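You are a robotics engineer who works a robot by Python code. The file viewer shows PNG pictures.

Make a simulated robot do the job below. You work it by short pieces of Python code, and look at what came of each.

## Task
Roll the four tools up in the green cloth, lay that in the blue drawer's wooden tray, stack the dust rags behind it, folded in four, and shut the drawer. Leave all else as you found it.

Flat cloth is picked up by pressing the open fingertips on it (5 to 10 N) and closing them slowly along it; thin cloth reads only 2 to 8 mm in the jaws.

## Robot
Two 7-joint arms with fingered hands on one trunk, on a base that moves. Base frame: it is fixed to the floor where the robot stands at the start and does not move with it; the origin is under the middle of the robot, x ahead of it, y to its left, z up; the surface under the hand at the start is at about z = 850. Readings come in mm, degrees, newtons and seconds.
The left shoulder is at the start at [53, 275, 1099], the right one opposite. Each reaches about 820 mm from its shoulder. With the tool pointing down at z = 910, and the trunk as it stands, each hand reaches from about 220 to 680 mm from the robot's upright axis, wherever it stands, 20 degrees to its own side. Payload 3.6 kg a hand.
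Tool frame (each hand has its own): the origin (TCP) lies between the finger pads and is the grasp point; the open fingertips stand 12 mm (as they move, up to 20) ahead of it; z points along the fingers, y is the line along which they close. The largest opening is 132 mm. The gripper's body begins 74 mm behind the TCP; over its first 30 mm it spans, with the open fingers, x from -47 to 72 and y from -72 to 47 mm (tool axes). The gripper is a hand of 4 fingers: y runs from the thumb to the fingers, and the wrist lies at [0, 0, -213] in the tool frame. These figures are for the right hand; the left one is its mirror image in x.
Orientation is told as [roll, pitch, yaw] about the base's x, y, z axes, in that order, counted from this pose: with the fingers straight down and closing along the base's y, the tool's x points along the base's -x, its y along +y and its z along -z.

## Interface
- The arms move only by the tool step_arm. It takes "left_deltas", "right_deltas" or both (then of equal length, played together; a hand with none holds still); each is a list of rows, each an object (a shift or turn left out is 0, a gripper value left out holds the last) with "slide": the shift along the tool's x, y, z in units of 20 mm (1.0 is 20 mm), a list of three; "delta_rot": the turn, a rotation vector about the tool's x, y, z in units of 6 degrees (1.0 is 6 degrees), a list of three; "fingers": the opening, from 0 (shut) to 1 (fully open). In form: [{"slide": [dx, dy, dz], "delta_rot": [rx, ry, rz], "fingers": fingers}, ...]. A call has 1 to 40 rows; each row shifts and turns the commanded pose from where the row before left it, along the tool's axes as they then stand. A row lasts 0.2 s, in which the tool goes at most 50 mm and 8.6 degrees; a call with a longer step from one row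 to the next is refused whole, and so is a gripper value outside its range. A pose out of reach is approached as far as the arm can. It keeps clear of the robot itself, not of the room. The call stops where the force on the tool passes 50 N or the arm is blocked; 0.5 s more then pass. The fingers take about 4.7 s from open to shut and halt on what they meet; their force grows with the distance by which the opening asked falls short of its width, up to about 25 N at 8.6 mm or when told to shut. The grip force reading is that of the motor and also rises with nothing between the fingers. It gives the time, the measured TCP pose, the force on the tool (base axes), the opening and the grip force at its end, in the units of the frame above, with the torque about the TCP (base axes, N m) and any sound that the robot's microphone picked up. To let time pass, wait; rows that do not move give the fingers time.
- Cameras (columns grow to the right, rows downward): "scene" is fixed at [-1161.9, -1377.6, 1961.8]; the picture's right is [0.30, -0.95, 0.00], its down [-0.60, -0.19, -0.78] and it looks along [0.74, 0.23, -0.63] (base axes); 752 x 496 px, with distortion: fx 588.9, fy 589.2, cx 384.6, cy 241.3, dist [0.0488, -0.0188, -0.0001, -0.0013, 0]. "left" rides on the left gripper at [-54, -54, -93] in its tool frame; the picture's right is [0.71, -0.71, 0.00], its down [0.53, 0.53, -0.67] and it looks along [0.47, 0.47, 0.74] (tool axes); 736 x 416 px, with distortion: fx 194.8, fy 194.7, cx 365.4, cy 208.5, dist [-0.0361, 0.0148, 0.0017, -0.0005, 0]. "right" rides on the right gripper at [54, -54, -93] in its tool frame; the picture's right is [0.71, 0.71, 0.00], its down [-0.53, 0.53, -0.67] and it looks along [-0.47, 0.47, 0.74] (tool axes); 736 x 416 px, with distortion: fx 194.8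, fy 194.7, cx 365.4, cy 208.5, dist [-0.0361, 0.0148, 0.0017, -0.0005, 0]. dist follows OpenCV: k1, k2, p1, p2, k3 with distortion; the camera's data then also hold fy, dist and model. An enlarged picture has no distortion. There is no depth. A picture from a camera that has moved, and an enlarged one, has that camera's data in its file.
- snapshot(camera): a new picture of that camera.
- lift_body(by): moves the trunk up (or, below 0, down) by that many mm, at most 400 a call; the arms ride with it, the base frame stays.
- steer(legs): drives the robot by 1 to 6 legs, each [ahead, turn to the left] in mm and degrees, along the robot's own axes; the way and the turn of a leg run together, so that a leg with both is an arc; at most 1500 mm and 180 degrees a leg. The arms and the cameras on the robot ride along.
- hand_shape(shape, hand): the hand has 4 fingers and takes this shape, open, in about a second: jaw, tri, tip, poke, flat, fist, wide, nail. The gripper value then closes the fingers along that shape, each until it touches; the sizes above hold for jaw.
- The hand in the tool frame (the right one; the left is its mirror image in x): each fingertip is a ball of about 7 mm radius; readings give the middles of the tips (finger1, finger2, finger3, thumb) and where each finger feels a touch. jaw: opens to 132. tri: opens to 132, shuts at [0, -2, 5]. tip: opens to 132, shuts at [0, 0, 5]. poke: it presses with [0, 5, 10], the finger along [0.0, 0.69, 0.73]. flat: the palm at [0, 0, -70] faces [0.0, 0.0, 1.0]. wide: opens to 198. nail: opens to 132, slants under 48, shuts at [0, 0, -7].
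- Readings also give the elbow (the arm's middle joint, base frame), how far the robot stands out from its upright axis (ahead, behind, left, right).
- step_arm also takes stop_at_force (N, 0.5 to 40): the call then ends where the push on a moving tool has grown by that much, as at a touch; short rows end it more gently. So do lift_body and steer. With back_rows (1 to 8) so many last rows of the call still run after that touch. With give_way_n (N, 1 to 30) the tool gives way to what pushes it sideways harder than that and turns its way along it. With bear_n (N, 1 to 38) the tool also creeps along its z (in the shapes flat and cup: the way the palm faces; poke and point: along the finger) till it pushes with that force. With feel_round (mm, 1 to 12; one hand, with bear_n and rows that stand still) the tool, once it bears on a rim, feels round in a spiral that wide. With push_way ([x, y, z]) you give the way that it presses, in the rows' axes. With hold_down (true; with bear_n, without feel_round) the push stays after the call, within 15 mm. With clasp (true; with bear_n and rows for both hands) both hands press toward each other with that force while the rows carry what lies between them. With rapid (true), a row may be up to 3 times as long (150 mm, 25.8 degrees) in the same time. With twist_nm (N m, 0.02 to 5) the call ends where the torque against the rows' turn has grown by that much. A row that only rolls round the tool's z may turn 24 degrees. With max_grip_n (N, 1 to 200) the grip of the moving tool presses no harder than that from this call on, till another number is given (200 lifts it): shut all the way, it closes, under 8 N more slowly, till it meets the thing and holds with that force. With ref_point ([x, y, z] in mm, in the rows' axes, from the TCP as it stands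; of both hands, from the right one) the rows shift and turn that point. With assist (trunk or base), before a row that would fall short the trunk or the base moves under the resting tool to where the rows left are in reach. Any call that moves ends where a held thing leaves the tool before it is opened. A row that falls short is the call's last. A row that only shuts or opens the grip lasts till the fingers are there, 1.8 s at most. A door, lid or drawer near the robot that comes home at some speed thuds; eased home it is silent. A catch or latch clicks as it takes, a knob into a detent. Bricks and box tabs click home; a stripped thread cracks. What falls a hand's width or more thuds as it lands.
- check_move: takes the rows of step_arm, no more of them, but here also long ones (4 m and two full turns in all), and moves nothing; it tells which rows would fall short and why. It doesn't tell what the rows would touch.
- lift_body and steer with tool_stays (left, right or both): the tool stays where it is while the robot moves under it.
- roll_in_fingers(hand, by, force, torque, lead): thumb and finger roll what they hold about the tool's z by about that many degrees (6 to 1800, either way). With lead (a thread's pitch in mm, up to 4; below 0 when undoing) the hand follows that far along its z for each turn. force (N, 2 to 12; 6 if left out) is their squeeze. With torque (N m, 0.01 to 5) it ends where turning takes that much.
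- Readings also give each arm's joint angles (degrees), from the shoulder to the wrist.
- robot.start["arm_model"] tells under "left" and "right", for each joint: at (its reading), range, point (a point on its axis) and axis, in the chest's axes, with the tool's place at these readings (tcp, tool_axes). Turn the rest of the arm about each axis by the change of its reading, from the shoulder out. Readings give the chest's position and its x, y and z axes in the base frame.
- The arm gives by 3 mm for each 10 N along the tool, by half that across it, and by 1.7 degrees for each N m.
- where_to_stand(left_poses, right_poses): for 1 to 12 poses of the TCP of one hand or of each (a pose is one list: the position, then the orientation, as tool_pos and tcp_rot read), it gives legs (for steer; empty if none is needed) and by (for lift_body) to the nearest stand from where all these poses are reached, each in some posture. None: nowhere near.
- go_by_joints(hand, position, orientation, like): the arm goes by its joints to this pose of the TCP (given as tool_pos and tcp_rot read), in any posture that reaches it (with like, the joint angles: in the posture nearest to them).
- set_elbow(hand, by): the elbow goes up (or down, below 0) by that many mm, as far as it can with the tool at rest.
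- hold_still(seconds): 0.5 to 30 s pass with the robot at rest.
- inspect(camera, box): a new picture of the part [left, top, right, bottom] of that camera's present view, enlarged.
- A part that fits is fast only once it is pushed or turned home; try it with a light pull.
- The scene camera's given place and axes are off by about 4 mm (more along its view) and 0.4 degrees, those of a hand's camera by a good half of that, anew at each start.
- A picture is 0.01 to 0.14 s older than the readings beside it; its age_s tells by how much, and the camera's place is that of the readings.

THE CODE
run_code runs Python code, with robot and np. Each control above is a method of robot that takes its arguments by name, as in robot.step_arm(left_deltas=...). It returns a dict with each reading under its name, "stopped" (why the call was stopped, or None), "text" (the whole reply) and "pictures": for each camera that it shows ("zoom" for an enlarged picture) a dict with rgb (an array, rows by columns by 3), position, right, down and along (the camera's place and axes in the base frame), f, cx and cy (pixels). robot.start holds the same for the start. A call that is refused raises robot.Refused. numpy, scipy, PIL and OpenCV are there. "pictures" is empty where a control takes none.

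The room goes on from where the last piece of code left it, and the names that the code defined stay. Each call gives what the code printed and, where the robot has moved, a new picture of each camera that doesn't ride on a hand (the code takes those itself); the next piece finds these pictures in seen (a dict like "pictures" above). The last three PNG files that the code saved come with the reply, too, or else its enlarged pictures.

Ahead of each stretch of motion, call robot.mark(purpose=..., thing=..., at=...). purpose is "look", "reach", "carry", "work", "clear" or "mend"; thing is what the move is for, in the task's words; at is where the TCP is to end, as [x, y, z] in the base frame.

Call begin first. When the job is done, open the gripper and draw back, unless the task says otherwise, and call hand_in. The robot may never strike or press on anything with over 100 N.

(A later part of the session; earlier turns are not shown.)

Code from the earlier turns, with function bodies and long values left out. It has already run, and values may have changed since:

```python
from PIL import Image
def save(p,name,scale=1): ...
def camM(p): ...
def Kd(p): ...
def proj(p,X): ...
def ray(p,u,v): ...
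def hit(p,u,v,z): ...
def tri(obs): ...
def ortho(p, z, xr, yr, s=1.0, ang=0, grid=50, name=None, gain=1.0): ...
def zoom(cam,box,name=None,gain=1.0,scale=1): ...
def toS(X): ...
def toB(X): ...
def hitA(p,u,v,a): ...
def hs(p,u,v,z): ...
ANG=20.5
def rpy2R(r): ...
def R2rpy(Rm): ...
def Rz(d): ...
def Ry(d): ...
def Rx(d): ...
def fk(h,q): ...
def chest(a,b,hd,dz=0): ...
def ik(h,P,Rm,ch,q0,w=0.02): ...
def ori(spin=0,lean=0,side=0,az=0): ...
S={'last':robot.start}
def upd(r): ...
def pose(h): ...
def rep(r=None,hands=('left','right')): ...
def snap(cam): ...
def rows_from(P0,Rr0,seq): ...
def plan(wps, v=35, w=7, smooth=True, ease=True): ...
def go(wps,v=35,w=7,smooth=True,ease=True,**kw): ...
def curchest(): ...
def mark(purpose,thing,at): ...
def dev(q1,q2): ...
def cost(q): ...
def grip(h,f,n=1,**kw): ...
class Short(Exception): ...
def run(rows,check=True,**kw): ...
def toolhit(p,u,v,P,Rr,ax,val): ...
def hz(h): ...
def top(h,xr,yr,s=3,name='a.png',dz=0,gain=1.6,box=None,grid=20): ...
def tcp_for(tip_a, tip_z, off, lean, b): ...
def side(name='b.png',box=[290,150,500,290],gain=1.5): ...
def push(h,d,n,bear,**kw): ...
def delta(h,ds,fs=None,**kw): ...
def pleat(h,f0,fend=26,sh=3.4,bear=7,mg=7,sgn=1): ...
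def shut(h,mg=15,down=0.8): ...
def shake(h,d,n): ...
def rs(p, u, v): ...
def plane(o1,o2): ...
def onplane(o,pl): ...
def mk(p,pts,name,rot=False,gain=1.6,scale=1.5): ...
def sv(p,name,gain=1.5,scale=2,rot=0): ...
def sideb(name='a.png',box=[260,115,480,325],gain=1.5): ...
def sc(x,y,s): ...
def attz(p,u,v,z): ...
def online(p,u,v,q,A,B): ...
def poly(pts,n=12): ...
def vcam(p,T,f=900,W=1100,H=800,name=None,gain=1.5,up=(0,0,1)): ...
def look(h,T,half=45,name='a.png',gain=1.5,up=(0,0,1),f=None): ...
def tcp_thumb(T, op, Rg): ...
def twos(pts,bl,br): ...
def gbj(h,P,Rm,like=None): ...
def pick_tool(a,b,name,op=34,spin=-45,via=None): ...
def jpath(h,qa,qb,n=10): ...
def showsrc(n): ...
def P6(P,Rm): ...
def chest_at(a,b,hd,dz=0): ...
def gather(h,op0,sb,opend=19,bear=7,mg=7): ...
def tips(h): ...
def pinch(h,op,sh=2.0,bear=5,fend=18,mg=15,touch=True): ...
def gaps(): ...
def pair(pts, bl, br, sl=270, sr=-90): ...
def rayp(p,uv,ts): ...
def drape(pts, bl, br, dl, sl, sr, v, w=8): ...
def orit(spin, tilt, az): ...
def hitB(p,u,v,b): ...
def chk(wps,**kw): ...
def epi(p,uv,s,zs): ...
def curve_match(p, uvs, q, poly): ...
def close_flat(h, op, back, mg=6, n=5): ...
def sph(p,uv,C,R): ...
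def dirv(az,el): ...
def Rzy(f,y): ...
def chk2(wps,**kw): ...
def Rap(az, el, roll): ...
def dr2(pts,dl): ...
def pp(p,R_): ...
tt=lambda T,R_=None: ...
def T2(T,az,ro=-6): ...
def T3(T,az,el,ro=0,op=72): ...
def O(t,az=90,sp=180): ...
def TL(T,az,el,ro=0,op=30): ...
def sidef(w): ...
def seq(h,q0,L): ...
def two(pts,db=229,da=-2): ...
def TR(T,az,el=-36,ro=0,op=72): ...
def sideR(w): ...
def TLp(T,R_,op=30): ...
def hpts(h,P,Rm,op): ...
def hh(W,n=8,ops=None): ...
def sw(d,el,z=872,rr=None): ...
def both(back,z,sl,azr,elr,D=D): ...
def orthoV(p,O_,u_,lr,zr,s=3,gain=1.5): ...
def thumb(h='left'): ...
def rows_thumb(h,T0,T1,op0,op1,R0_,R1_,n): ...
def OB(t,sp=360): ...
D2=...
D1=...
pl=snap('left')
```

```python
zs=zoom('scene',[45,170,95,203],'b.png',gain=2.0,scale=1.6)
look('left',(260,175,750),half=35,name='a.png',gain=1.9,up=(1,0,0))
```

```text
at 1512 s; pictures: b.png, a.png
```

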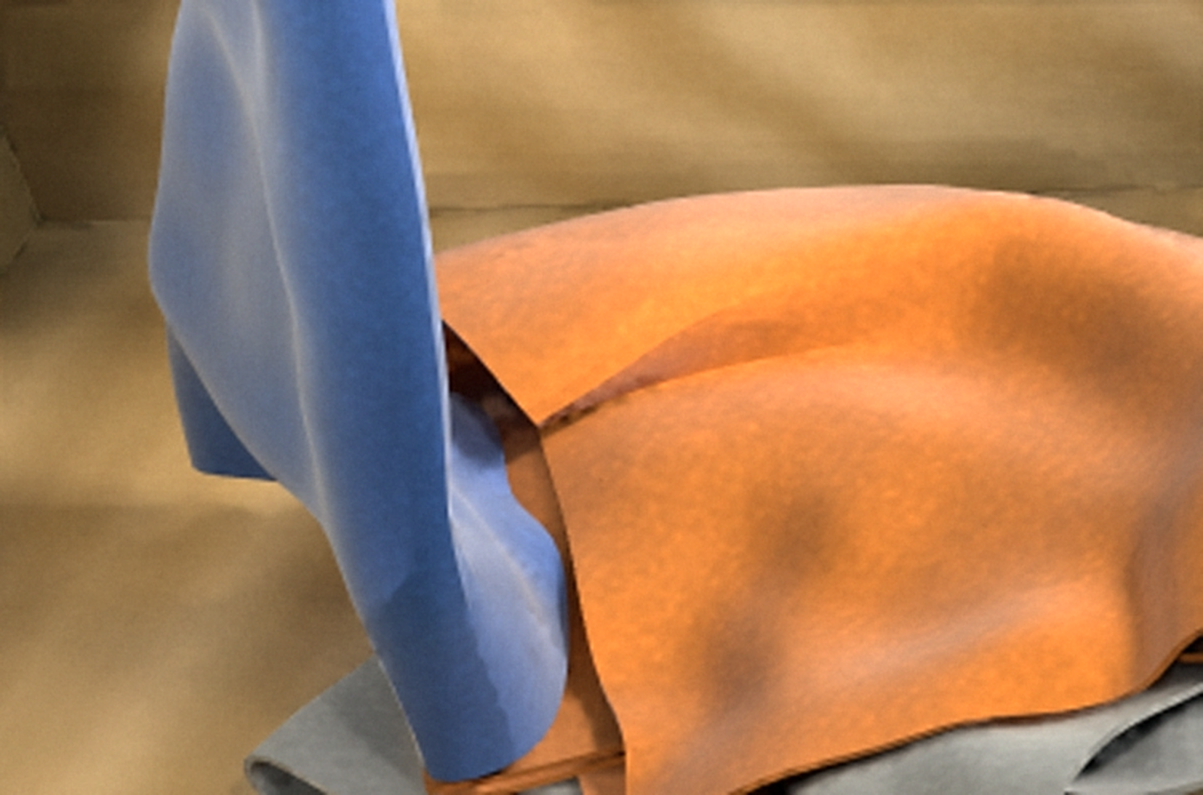

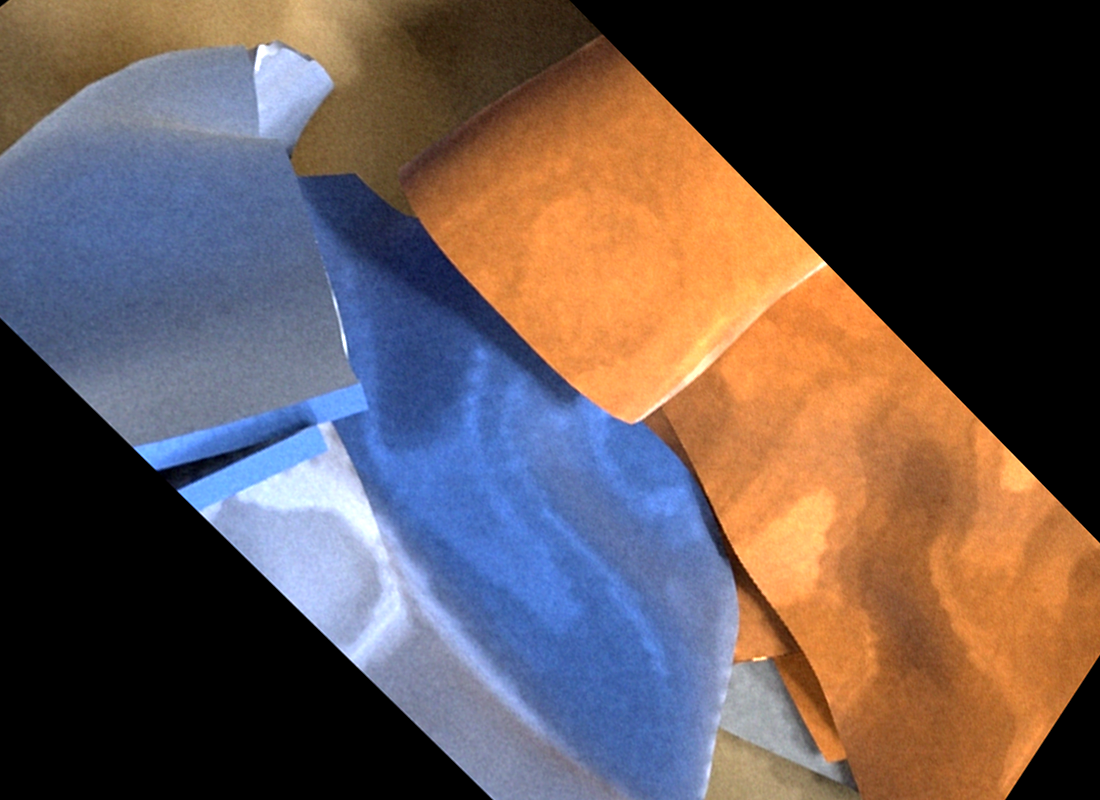

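```python
mark('work','blue dust rag (fold it in four on the stack)',(244,148,797))
D1=[((271,90,950),OB(20),None),((270,45,920),OB(20),None),((268,20,893),OB(20),None)]
r=go({'left':D1},v=12,w=5);rep(hands=('left',))
zs=zoom('scene',[35,140,125,210],'b.png',gain=1.9,scale=1.6)
pl=snap('left');ortho(pl,760,(140,380),(-40,260),3.3,ang=ANG,gain=1.7,grid=20,name='a.png')
```

```text
t 1515.4 stopped None
left [268.3  21.  892.6] rpyS [20.1  0.1  0.1] F [ 1.4 -0.4  0.9] w 0.0 g 4.7 q [ 112   94 -118  134   85  -83  147] elb [  87.  145. 1208.]
base [ -54.6 -411.6] 1.2 chest z 1077.3
at 1516 s; pictures: scene, b.png, a.png
```

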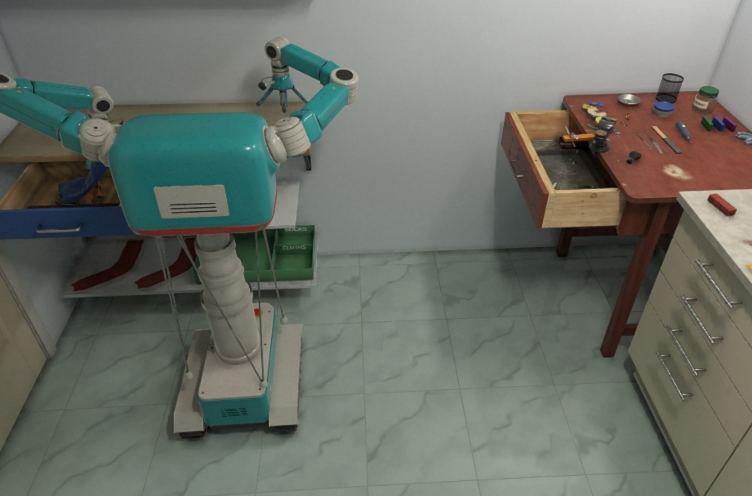

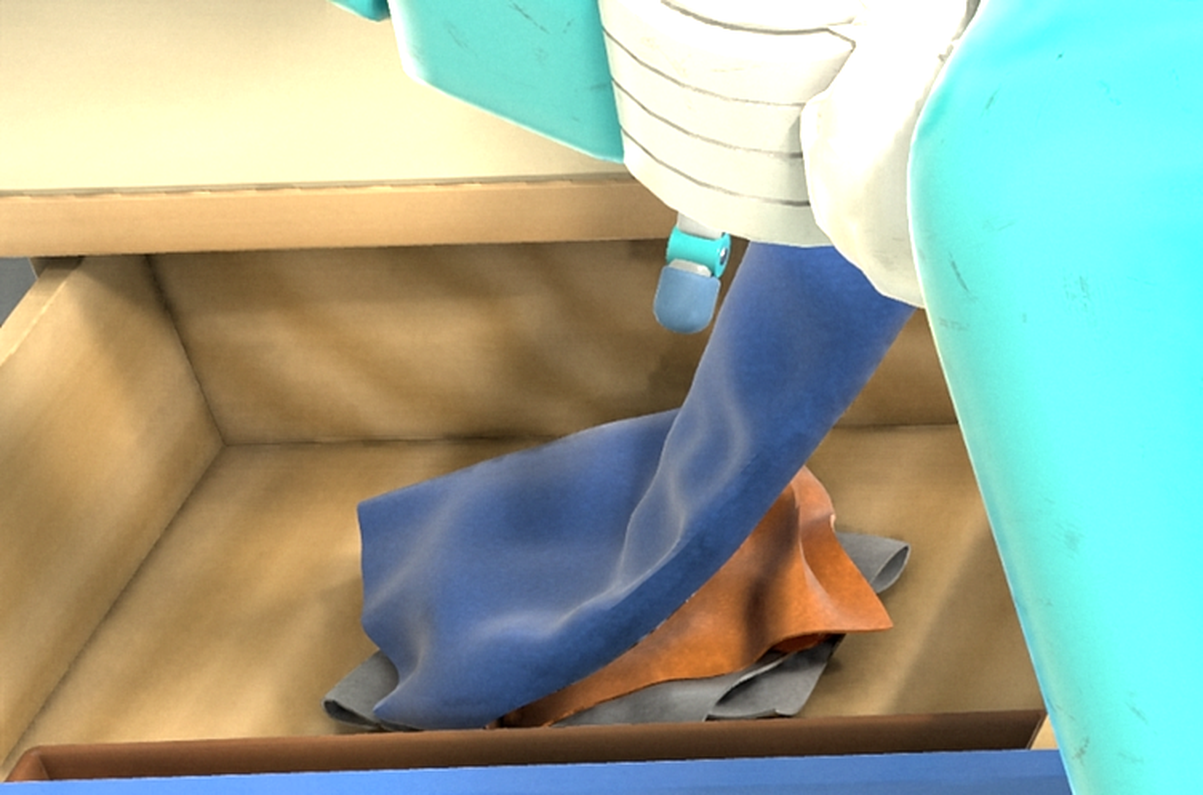

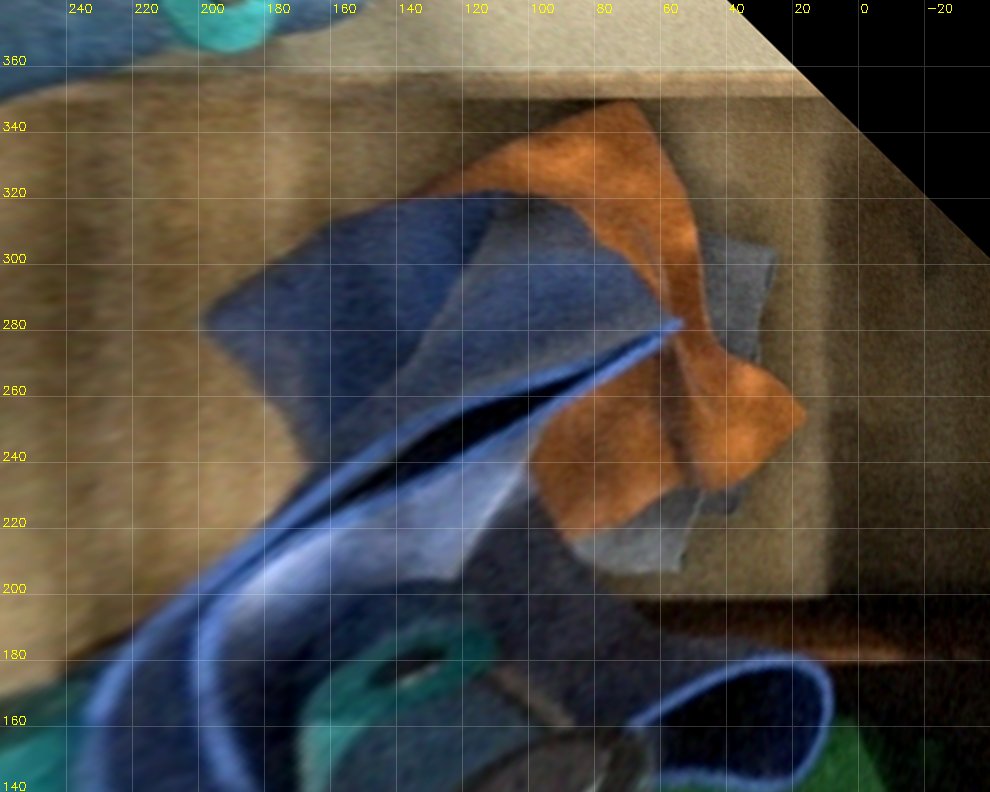

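```python
D1=[((266,-10,868),OB(20),None)]
print(chk2({'left':D1},v=12,w=5))
r=go({'left':D1},v=10,w=5);rep(hands=('left',))
zs=zoom('scene',[35,140,125,210],'b.png',gain=1.9,scale=1.6)
pl=snap('left');ortho(pl,760,(140,380),(-40,260),3.3,ang=ANG,gain=1.7,grid=20,name='a.png')
look('left',(255,130,760),half=50,name='c.png',gain=2.0)
```

```text
(5, 'every row is in reach')
t 1517.2 stopped None
left [266.  -10.5 868.1] rpyS [20.   0.1  0.1] F [ 1.4 -0.4  0.8] w 0.0 g 5.7 q [ 108   87 -117  136   83  -80  156] elb [ 124.  130. 1206.]
base [ -54.7 -411.7] 1.2 chest z 1077.3
at 1518 s; pictures: scene, b.png, a.png, c.png
```

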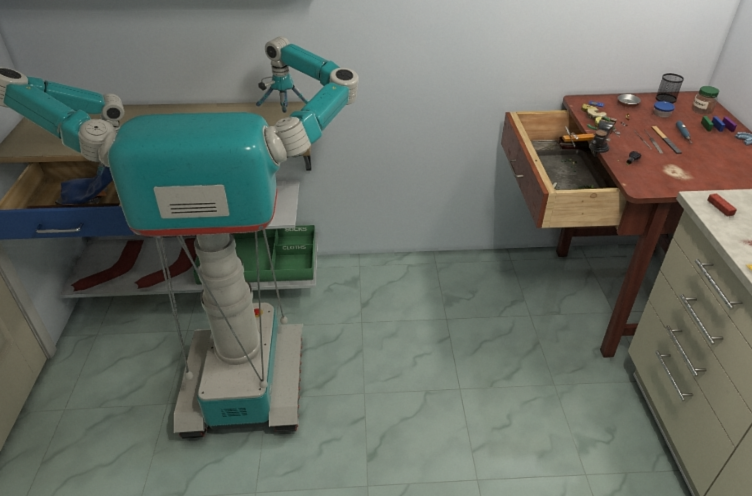

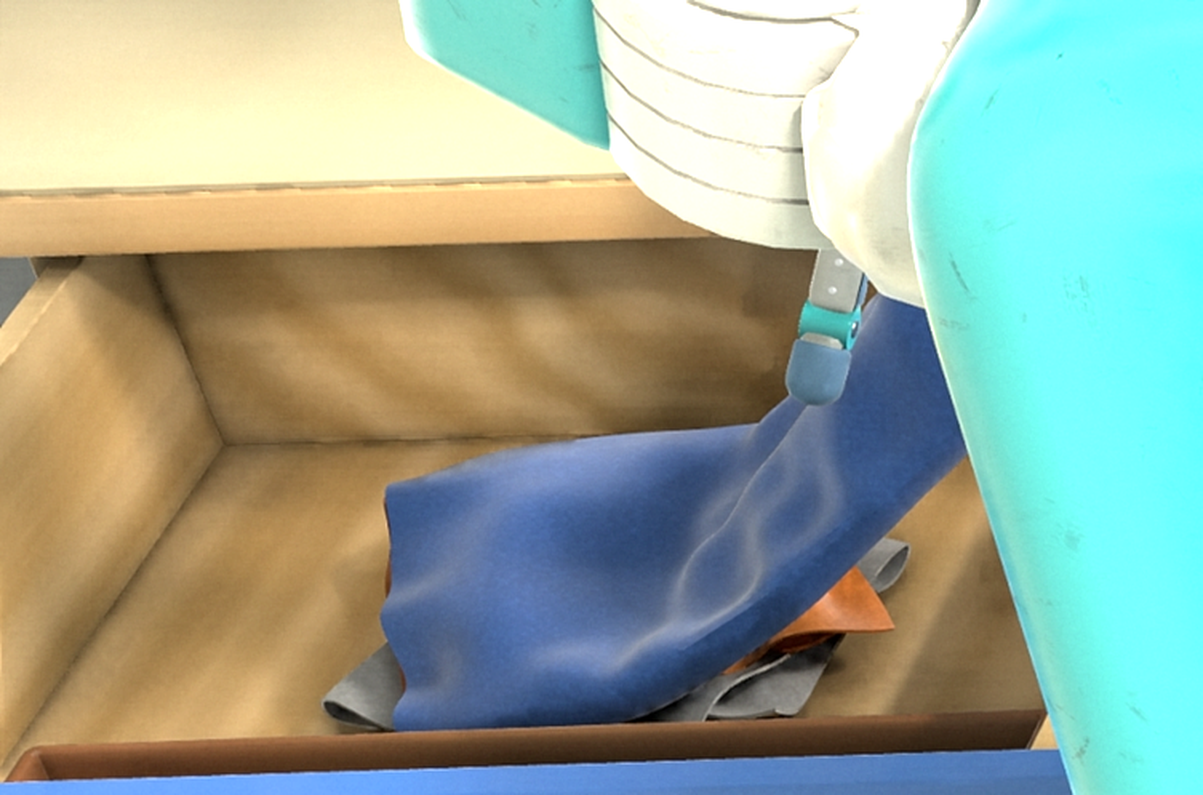

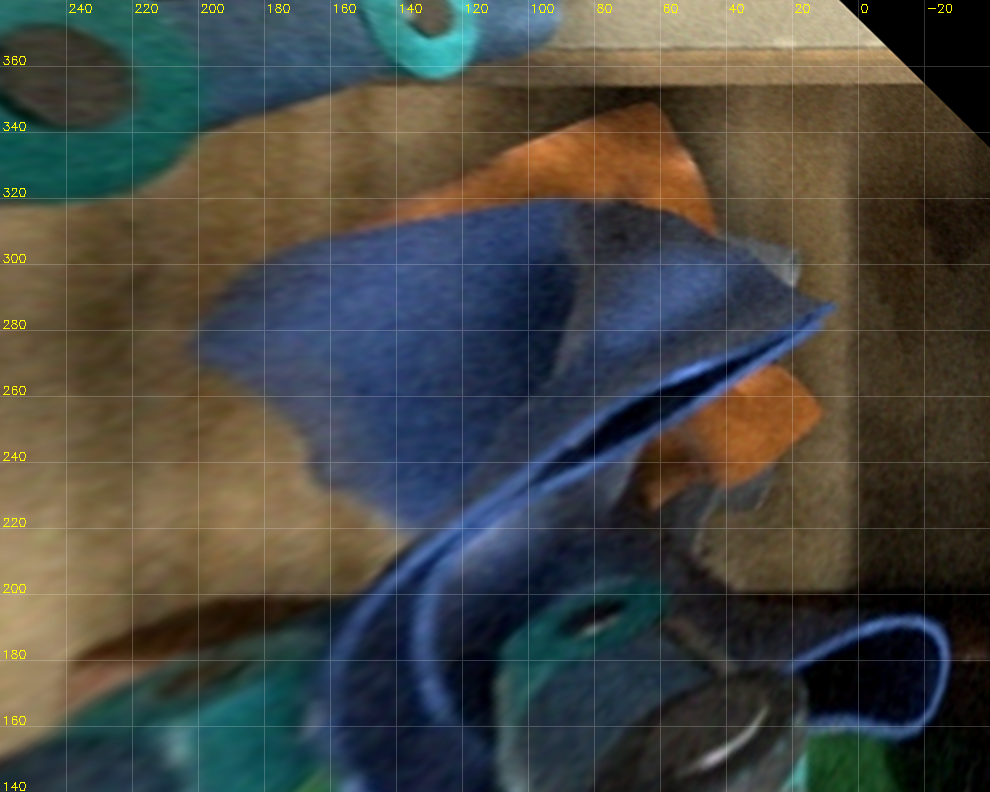

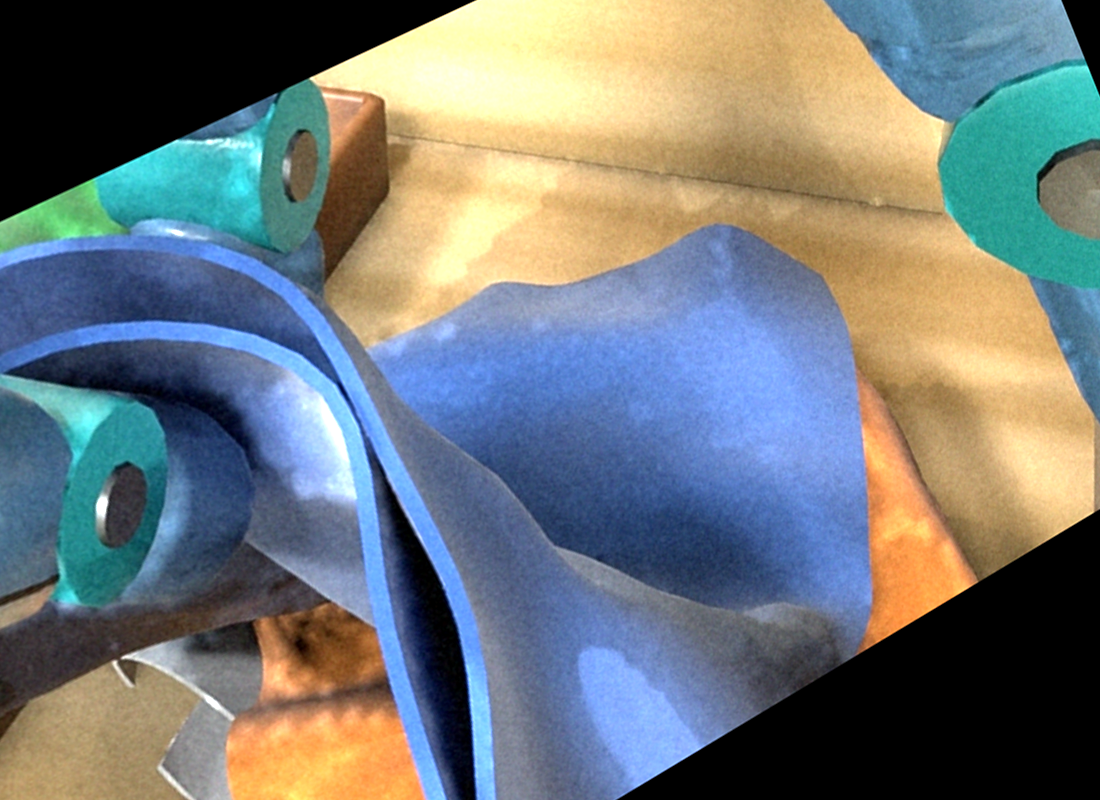

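```python
zs=zoom('scene',[50,172,95,202],'c.png',gain=2.0,scale=1.5)
D2=[((264,25,875),OB(2),None),((258,70,874),OB(-16),None),((250,112,853),OB(-30),None),((247,136,826),OB(-36),None)]
print(chk2({'left':D2},v=11,w=5))
r=go({'left':D2},v=11,w=5);rep(hands=('left',))
zs=zoom('scene',[25,140,115,210],'b.png',gain=1.9,scale=1.6)
pl=snap('left');ortho(pl,770,(140,380),(-40,260),3.3,ang=ANG,gain=1.7,grid=20,name='a.png')
```

```text
(17, 'every row is in reach')
t 1521.5 stopped None
left [246.8 136.2 826.4] rpyS [-35.7  -0.1   0.1] F [ 1.3 -0.7  1.3] w 0.0 g 5.5 q [  86  106 -122   87  151  -68   55] elb [  25.  170. 1166.]
base [ -54.6 -411.6] 1.2 chest z 1076.4
at 1522 s; pictures: scene, c.png, b.png, a.png
```

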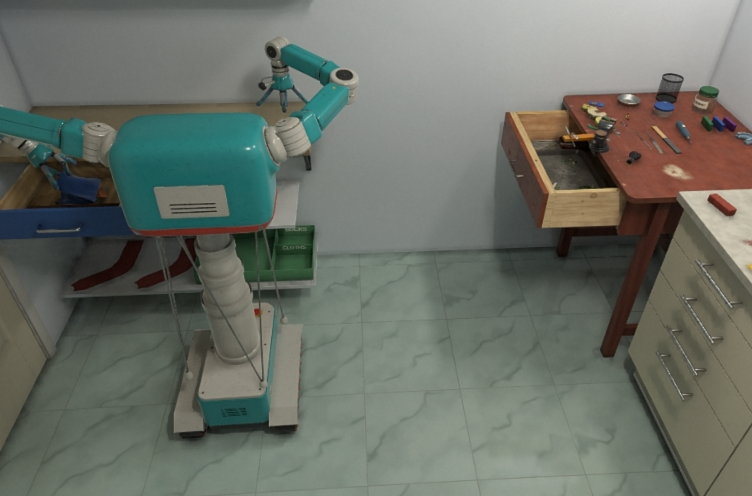

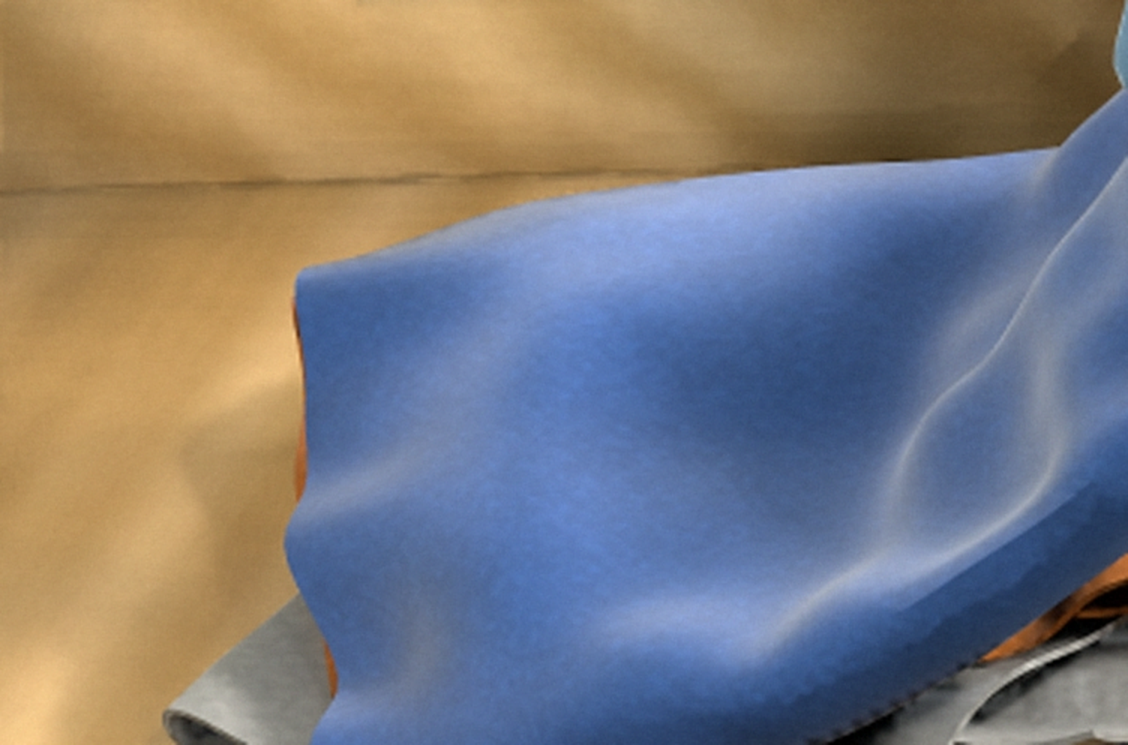

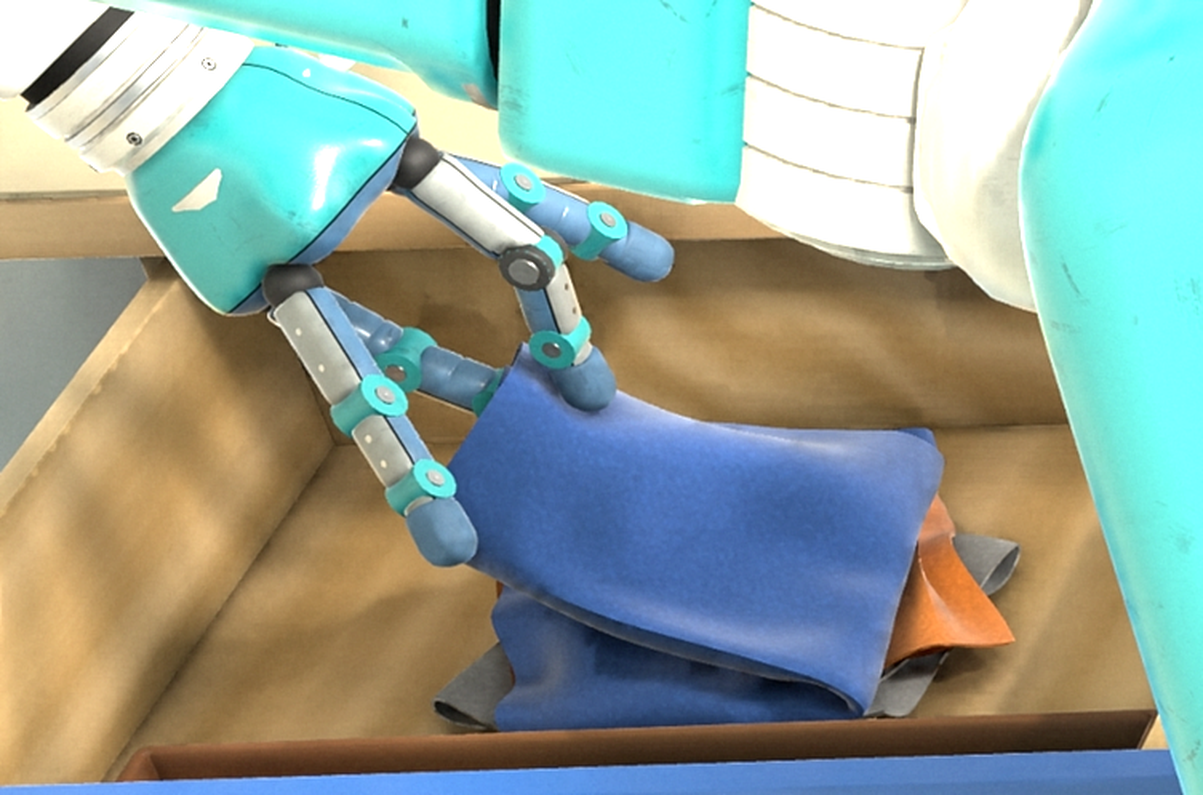

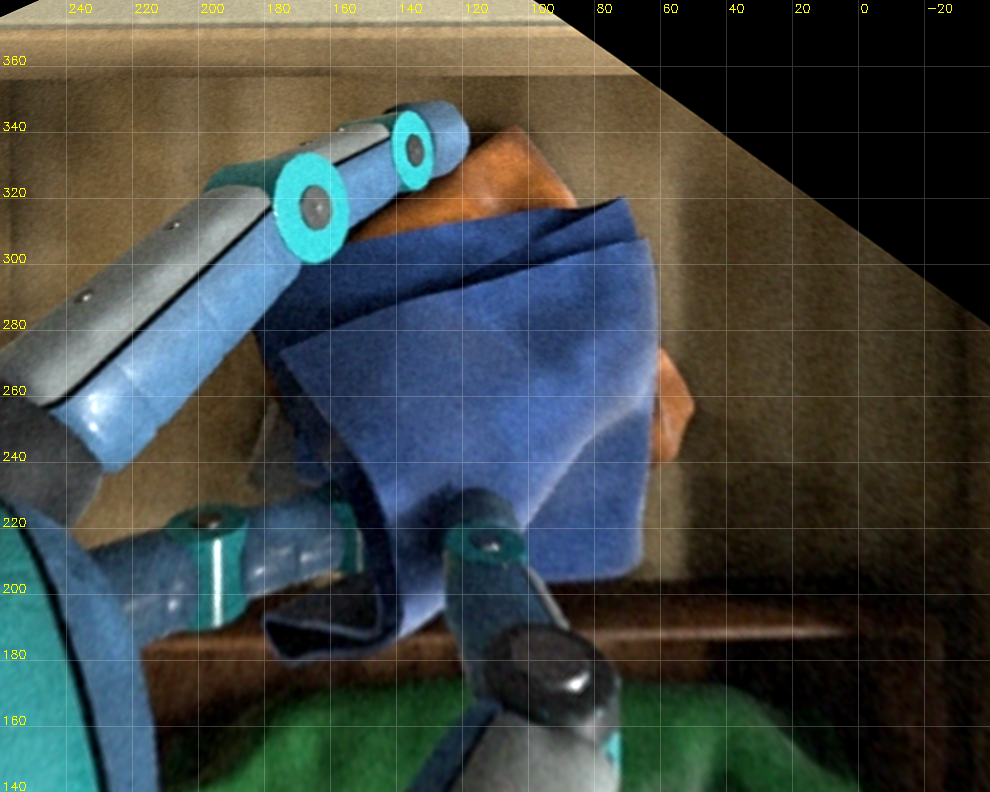

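```python
D2=[((248,145,808),OB(-38),None),((249,149,792),OB(-40),None)]
print(chk2({'left':D2},v=7,w=3))
r=go({'left':D2},v=7,w=3);rep(hands=('left',))
zs=zoom('scene',[25,140,115,210],'b.png',gain=1.9,scale=1.6)
pl=snap('left');ortho(pl,770,(140,380),(-40,260),3.3,ang=ANG,gain=1.7,grid=20,name='a.png')
look('left',(260,150,775),half=70,name='c.png',gain=2.0,up=(1,0,0))
```

```text
(7, 'every row is in reach')
t 1523.5 stopped None
left [249.1 149.4 792.6] rpyS [-39.9  -0.1  -0.1] F [ 1.6 -0.5  1.1] w 0.0 g 5.3 q [  72   98 -117   77  161  -71   45] elb [  57.  171. 1141.]
base [ -54.6 -411.6] 1.2 chest z 1076.8
at 1524 s; pictures: scene, b.png, a.png, c.png
```

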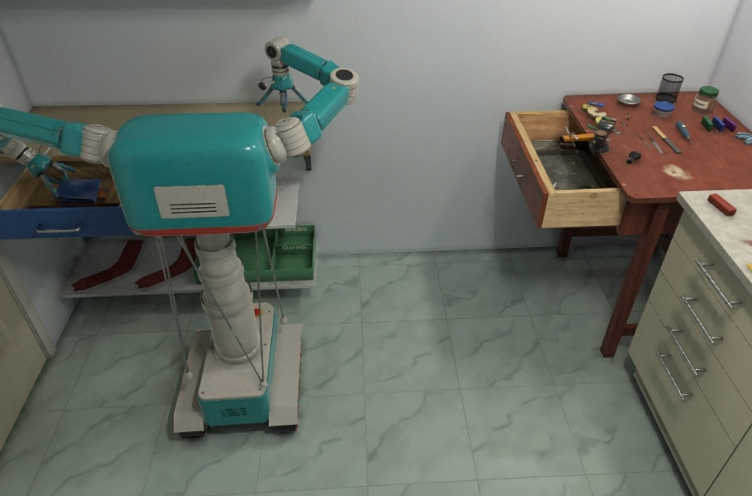

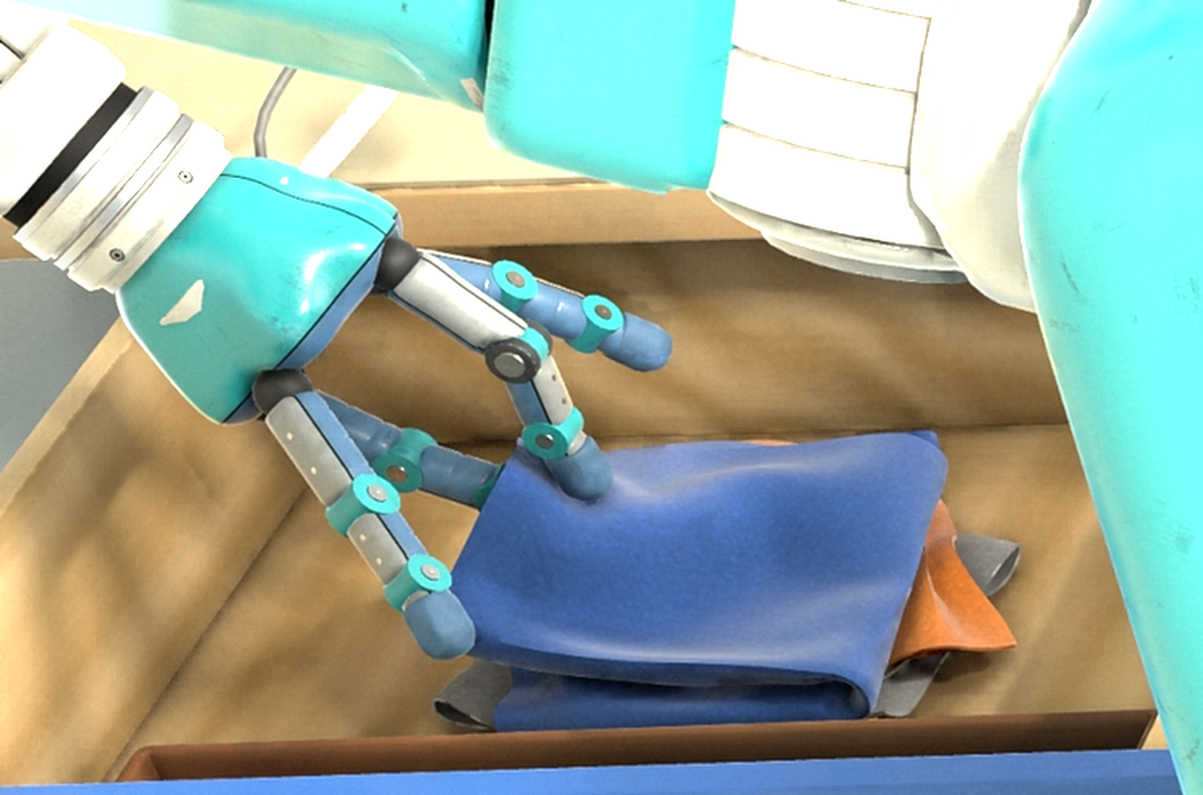

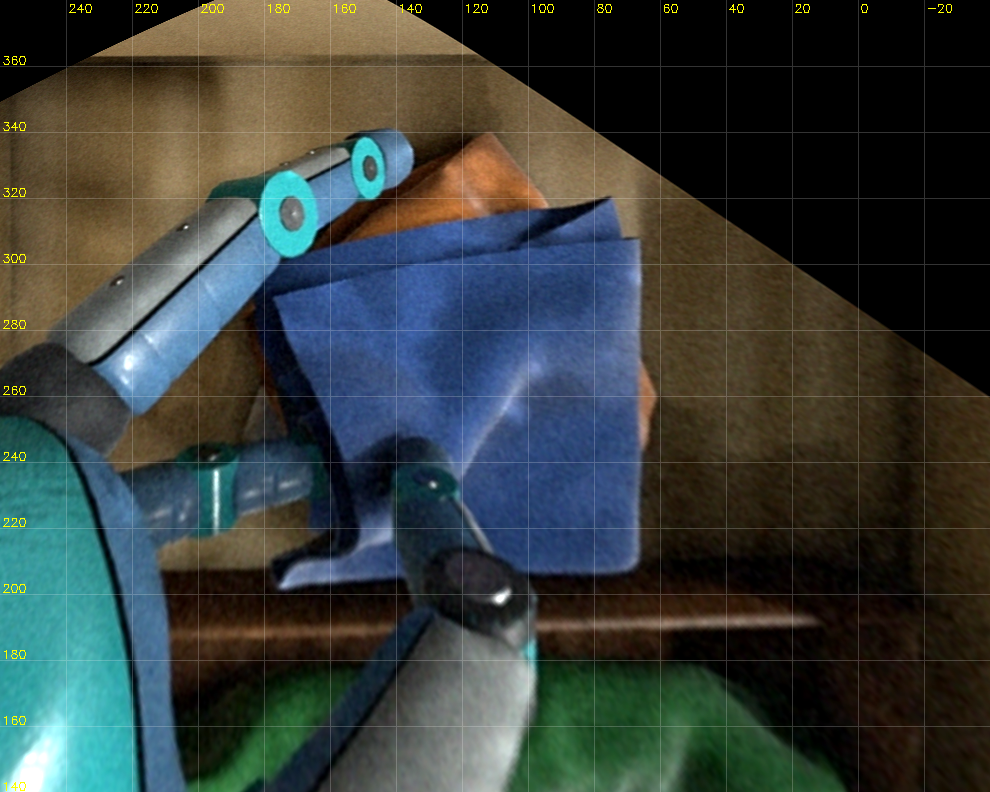

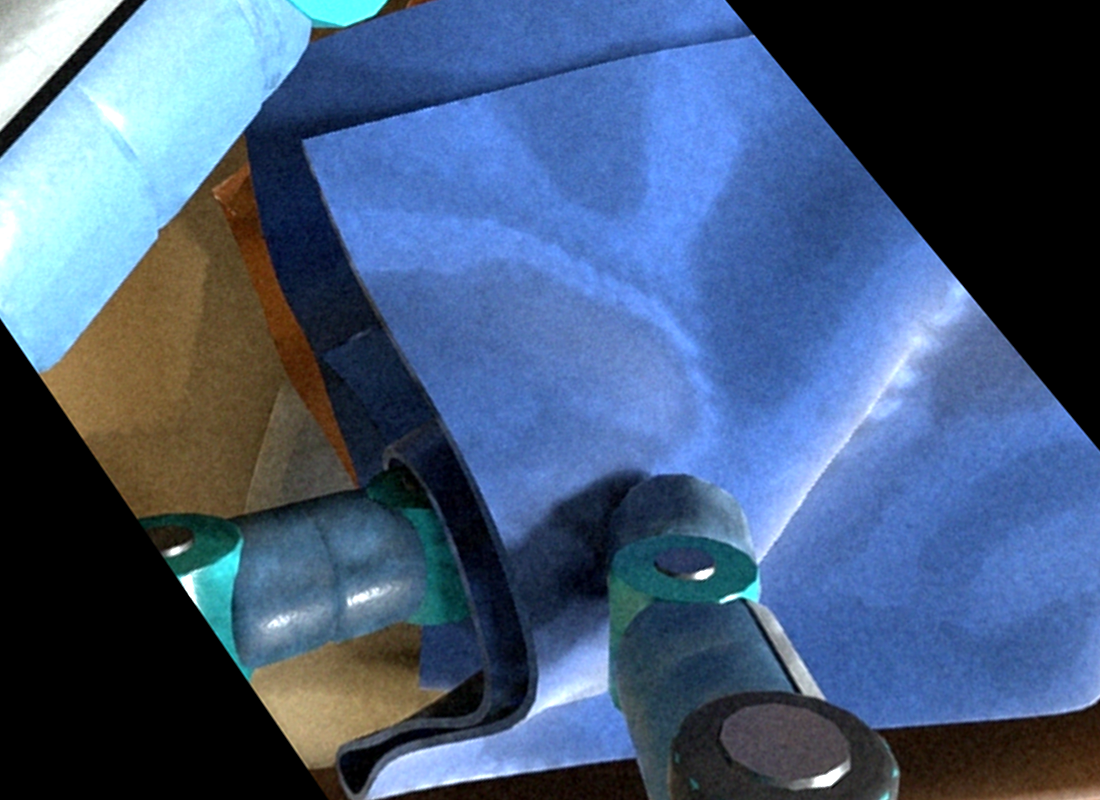

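```python
look('left',(268,168,778),half=32,name='a.png',gain=3.2,up=(0,-1,0))
pl=snap('left');print(toS(pl['position']))
Image.fromarray(np.clip(pl['rgb']*1.8,0,255).astype(np.uint8)).resize((1472,832)).save('b.png')
```

```text
[302.2 166.9 898.7]
at 1524 s; pictures: a.png, b.png
```

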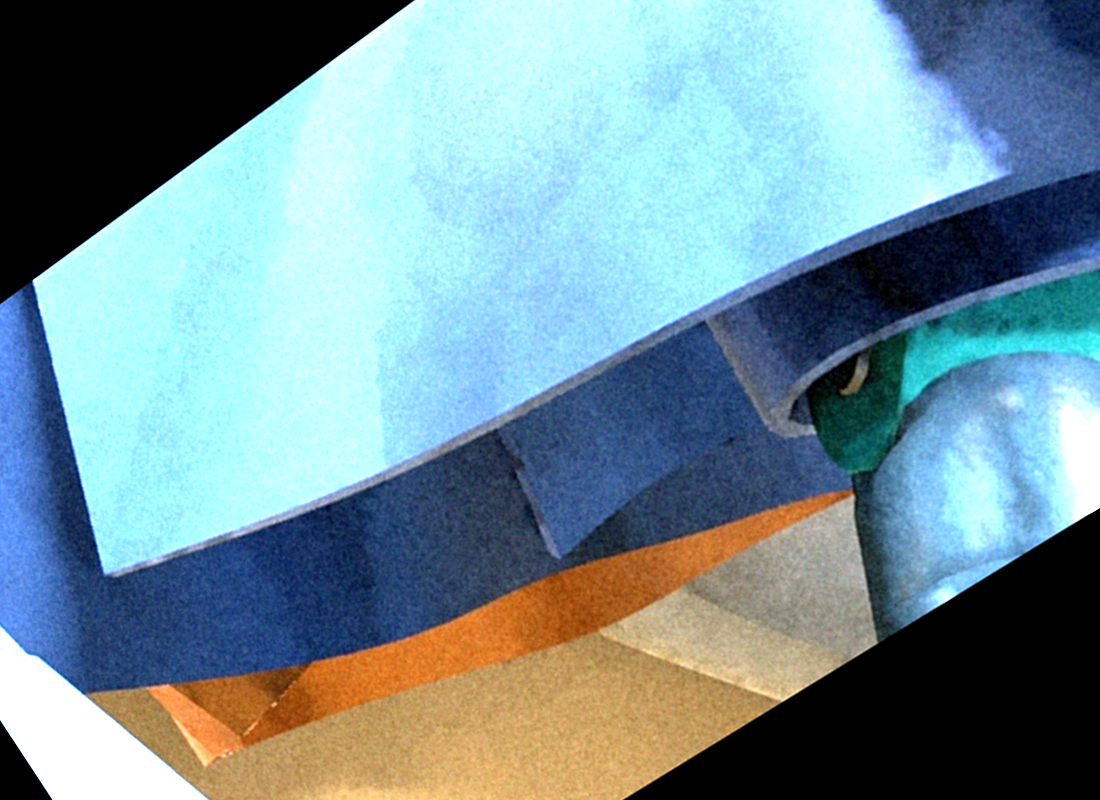

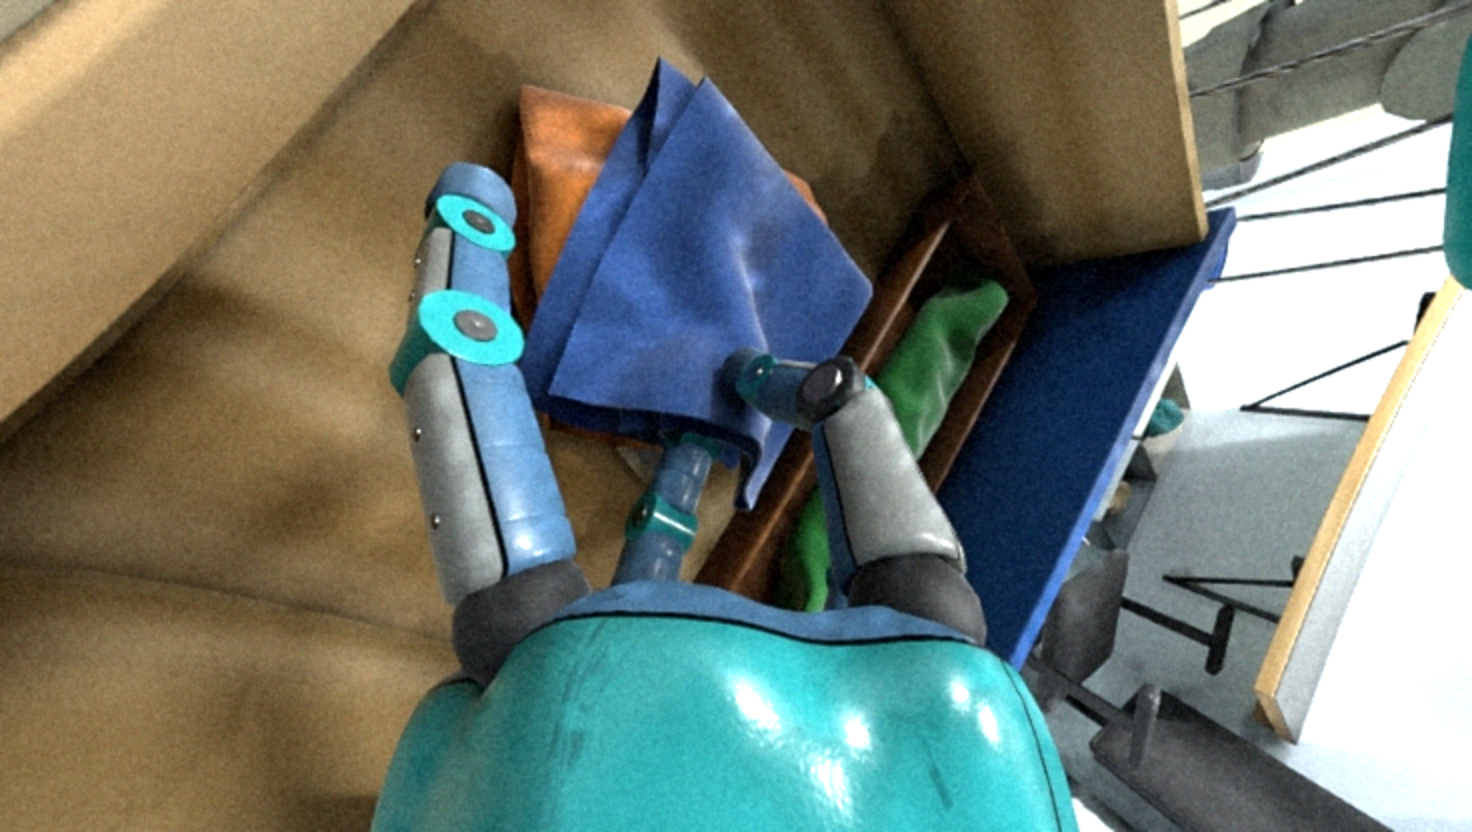

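```python
r=go({'left':[((245,151,782),OB(-40),None)]},v=5,w=3,stop_at_force=4);rep(hands=('left',))
mark('clear','blue dust rag',(228,190,880))
P,Rr=pose('left');d=(Rr.T@toB(np.array([0,0,5.]))/20/4).tolist()
r=upd(robot.step_arm(left_deltas=[{'slide':d,'fingers':20/132}]*4+[{}]));tips('left');rep(hands=('left',))
look('left',(260,150,775),half=70,name='c.png',gain=2.0,up=(1,0,0))
```

```text
t 1524.7 stopped None
left [245.5 150.3 781.5] rpyS [-40.4   0.   -0.1] F [ 1.5 -0.5  1.1] w 0.0 g 5.0 q [  70   97 -117   76  163  -71   43] elb [  61.  171. 1135.]
base [ -54.6 -411.6] 1.2 chest z 1076.8
left tips [[-96.3, -0.8, -10.0], [0.2, 17.1, 4.7], [92.7, 0.4, -6.1], [-0.1, -16.5, 5.2]] w 21.2 g 0.1 None
t 1526.3 stopped None
left [245.2 150.7 787.1] rpyS [-40.4   0.   -0.1] F [ 1.8 -0.5  1. ] w 21.2 g 0.1 q [  70   98 -117   76  162  -71   43] elb [  57.  171. 1138.]
base [ -54.6 -411.6] 1.2 chest z 1076.8
at 1526 s; pictures: scene, c.png
```

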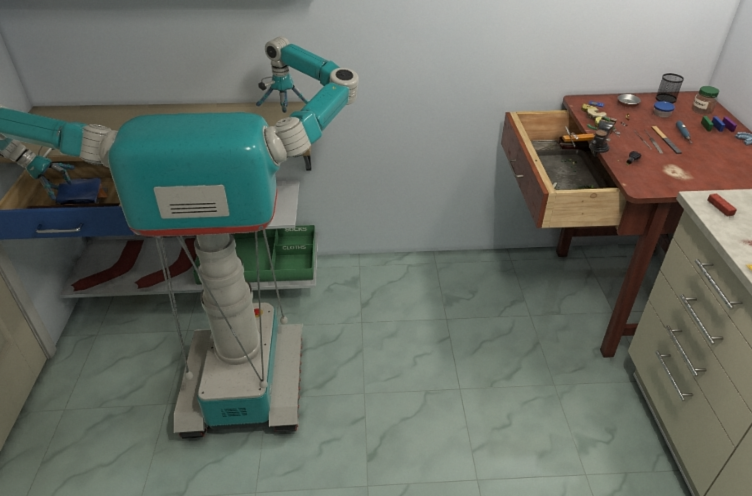

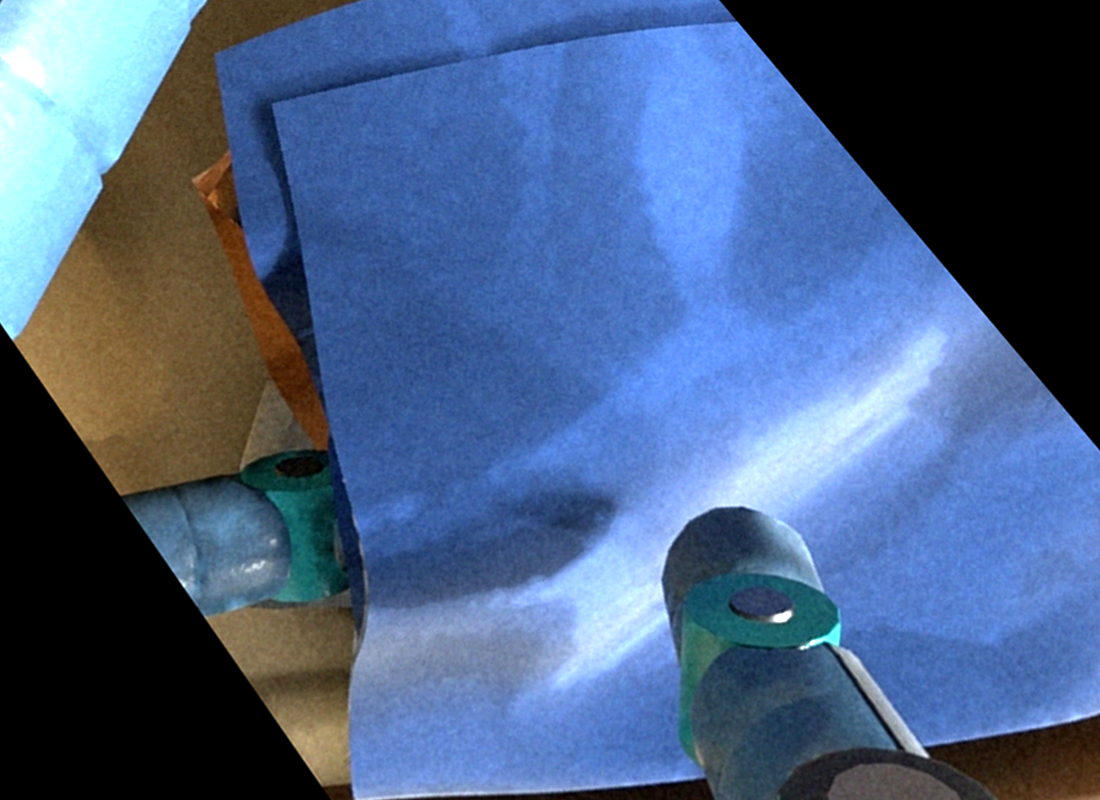

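```python
W_=[((243,183,786),OB(-40),20),((230,200,798),OB(-37),20),((222,208,835),OB(-30),20)]
print(chk2({'left':W_},v=10,w=4))
r=go({'left':W_},v=[8,12,16],w=4);rep(hands=('left',))
pl=snap('left');ortho(pl,770,(140,380),(-40,260),3.3,ang=ANG,gain=1.7,grid=20,name='a.png')
look('left',(255,150,768),half=60,name='c.png',gain=2.3,up=(0,-1,0.2))
zs=zoom('scene',[35,160,115,210],'b.png',gain=1.9,scale=1.6)
```

```text
(11, 'every row is in reach')
t 1528.7 stopped None
left [222.5 207.6 835. ] rpyS [-29.6   0.1   0.1] F [ 1.8 -0.6  1. ] w 21.2 g 0.1 q [  70  108 -107   78  147  -74   51] elb [  12.  172. 1164.]
base [ -54.6 -411.6] 1.2 chest z 1076.8
at 1529 s; pictures: scene, a.png, c.png, b.png
```

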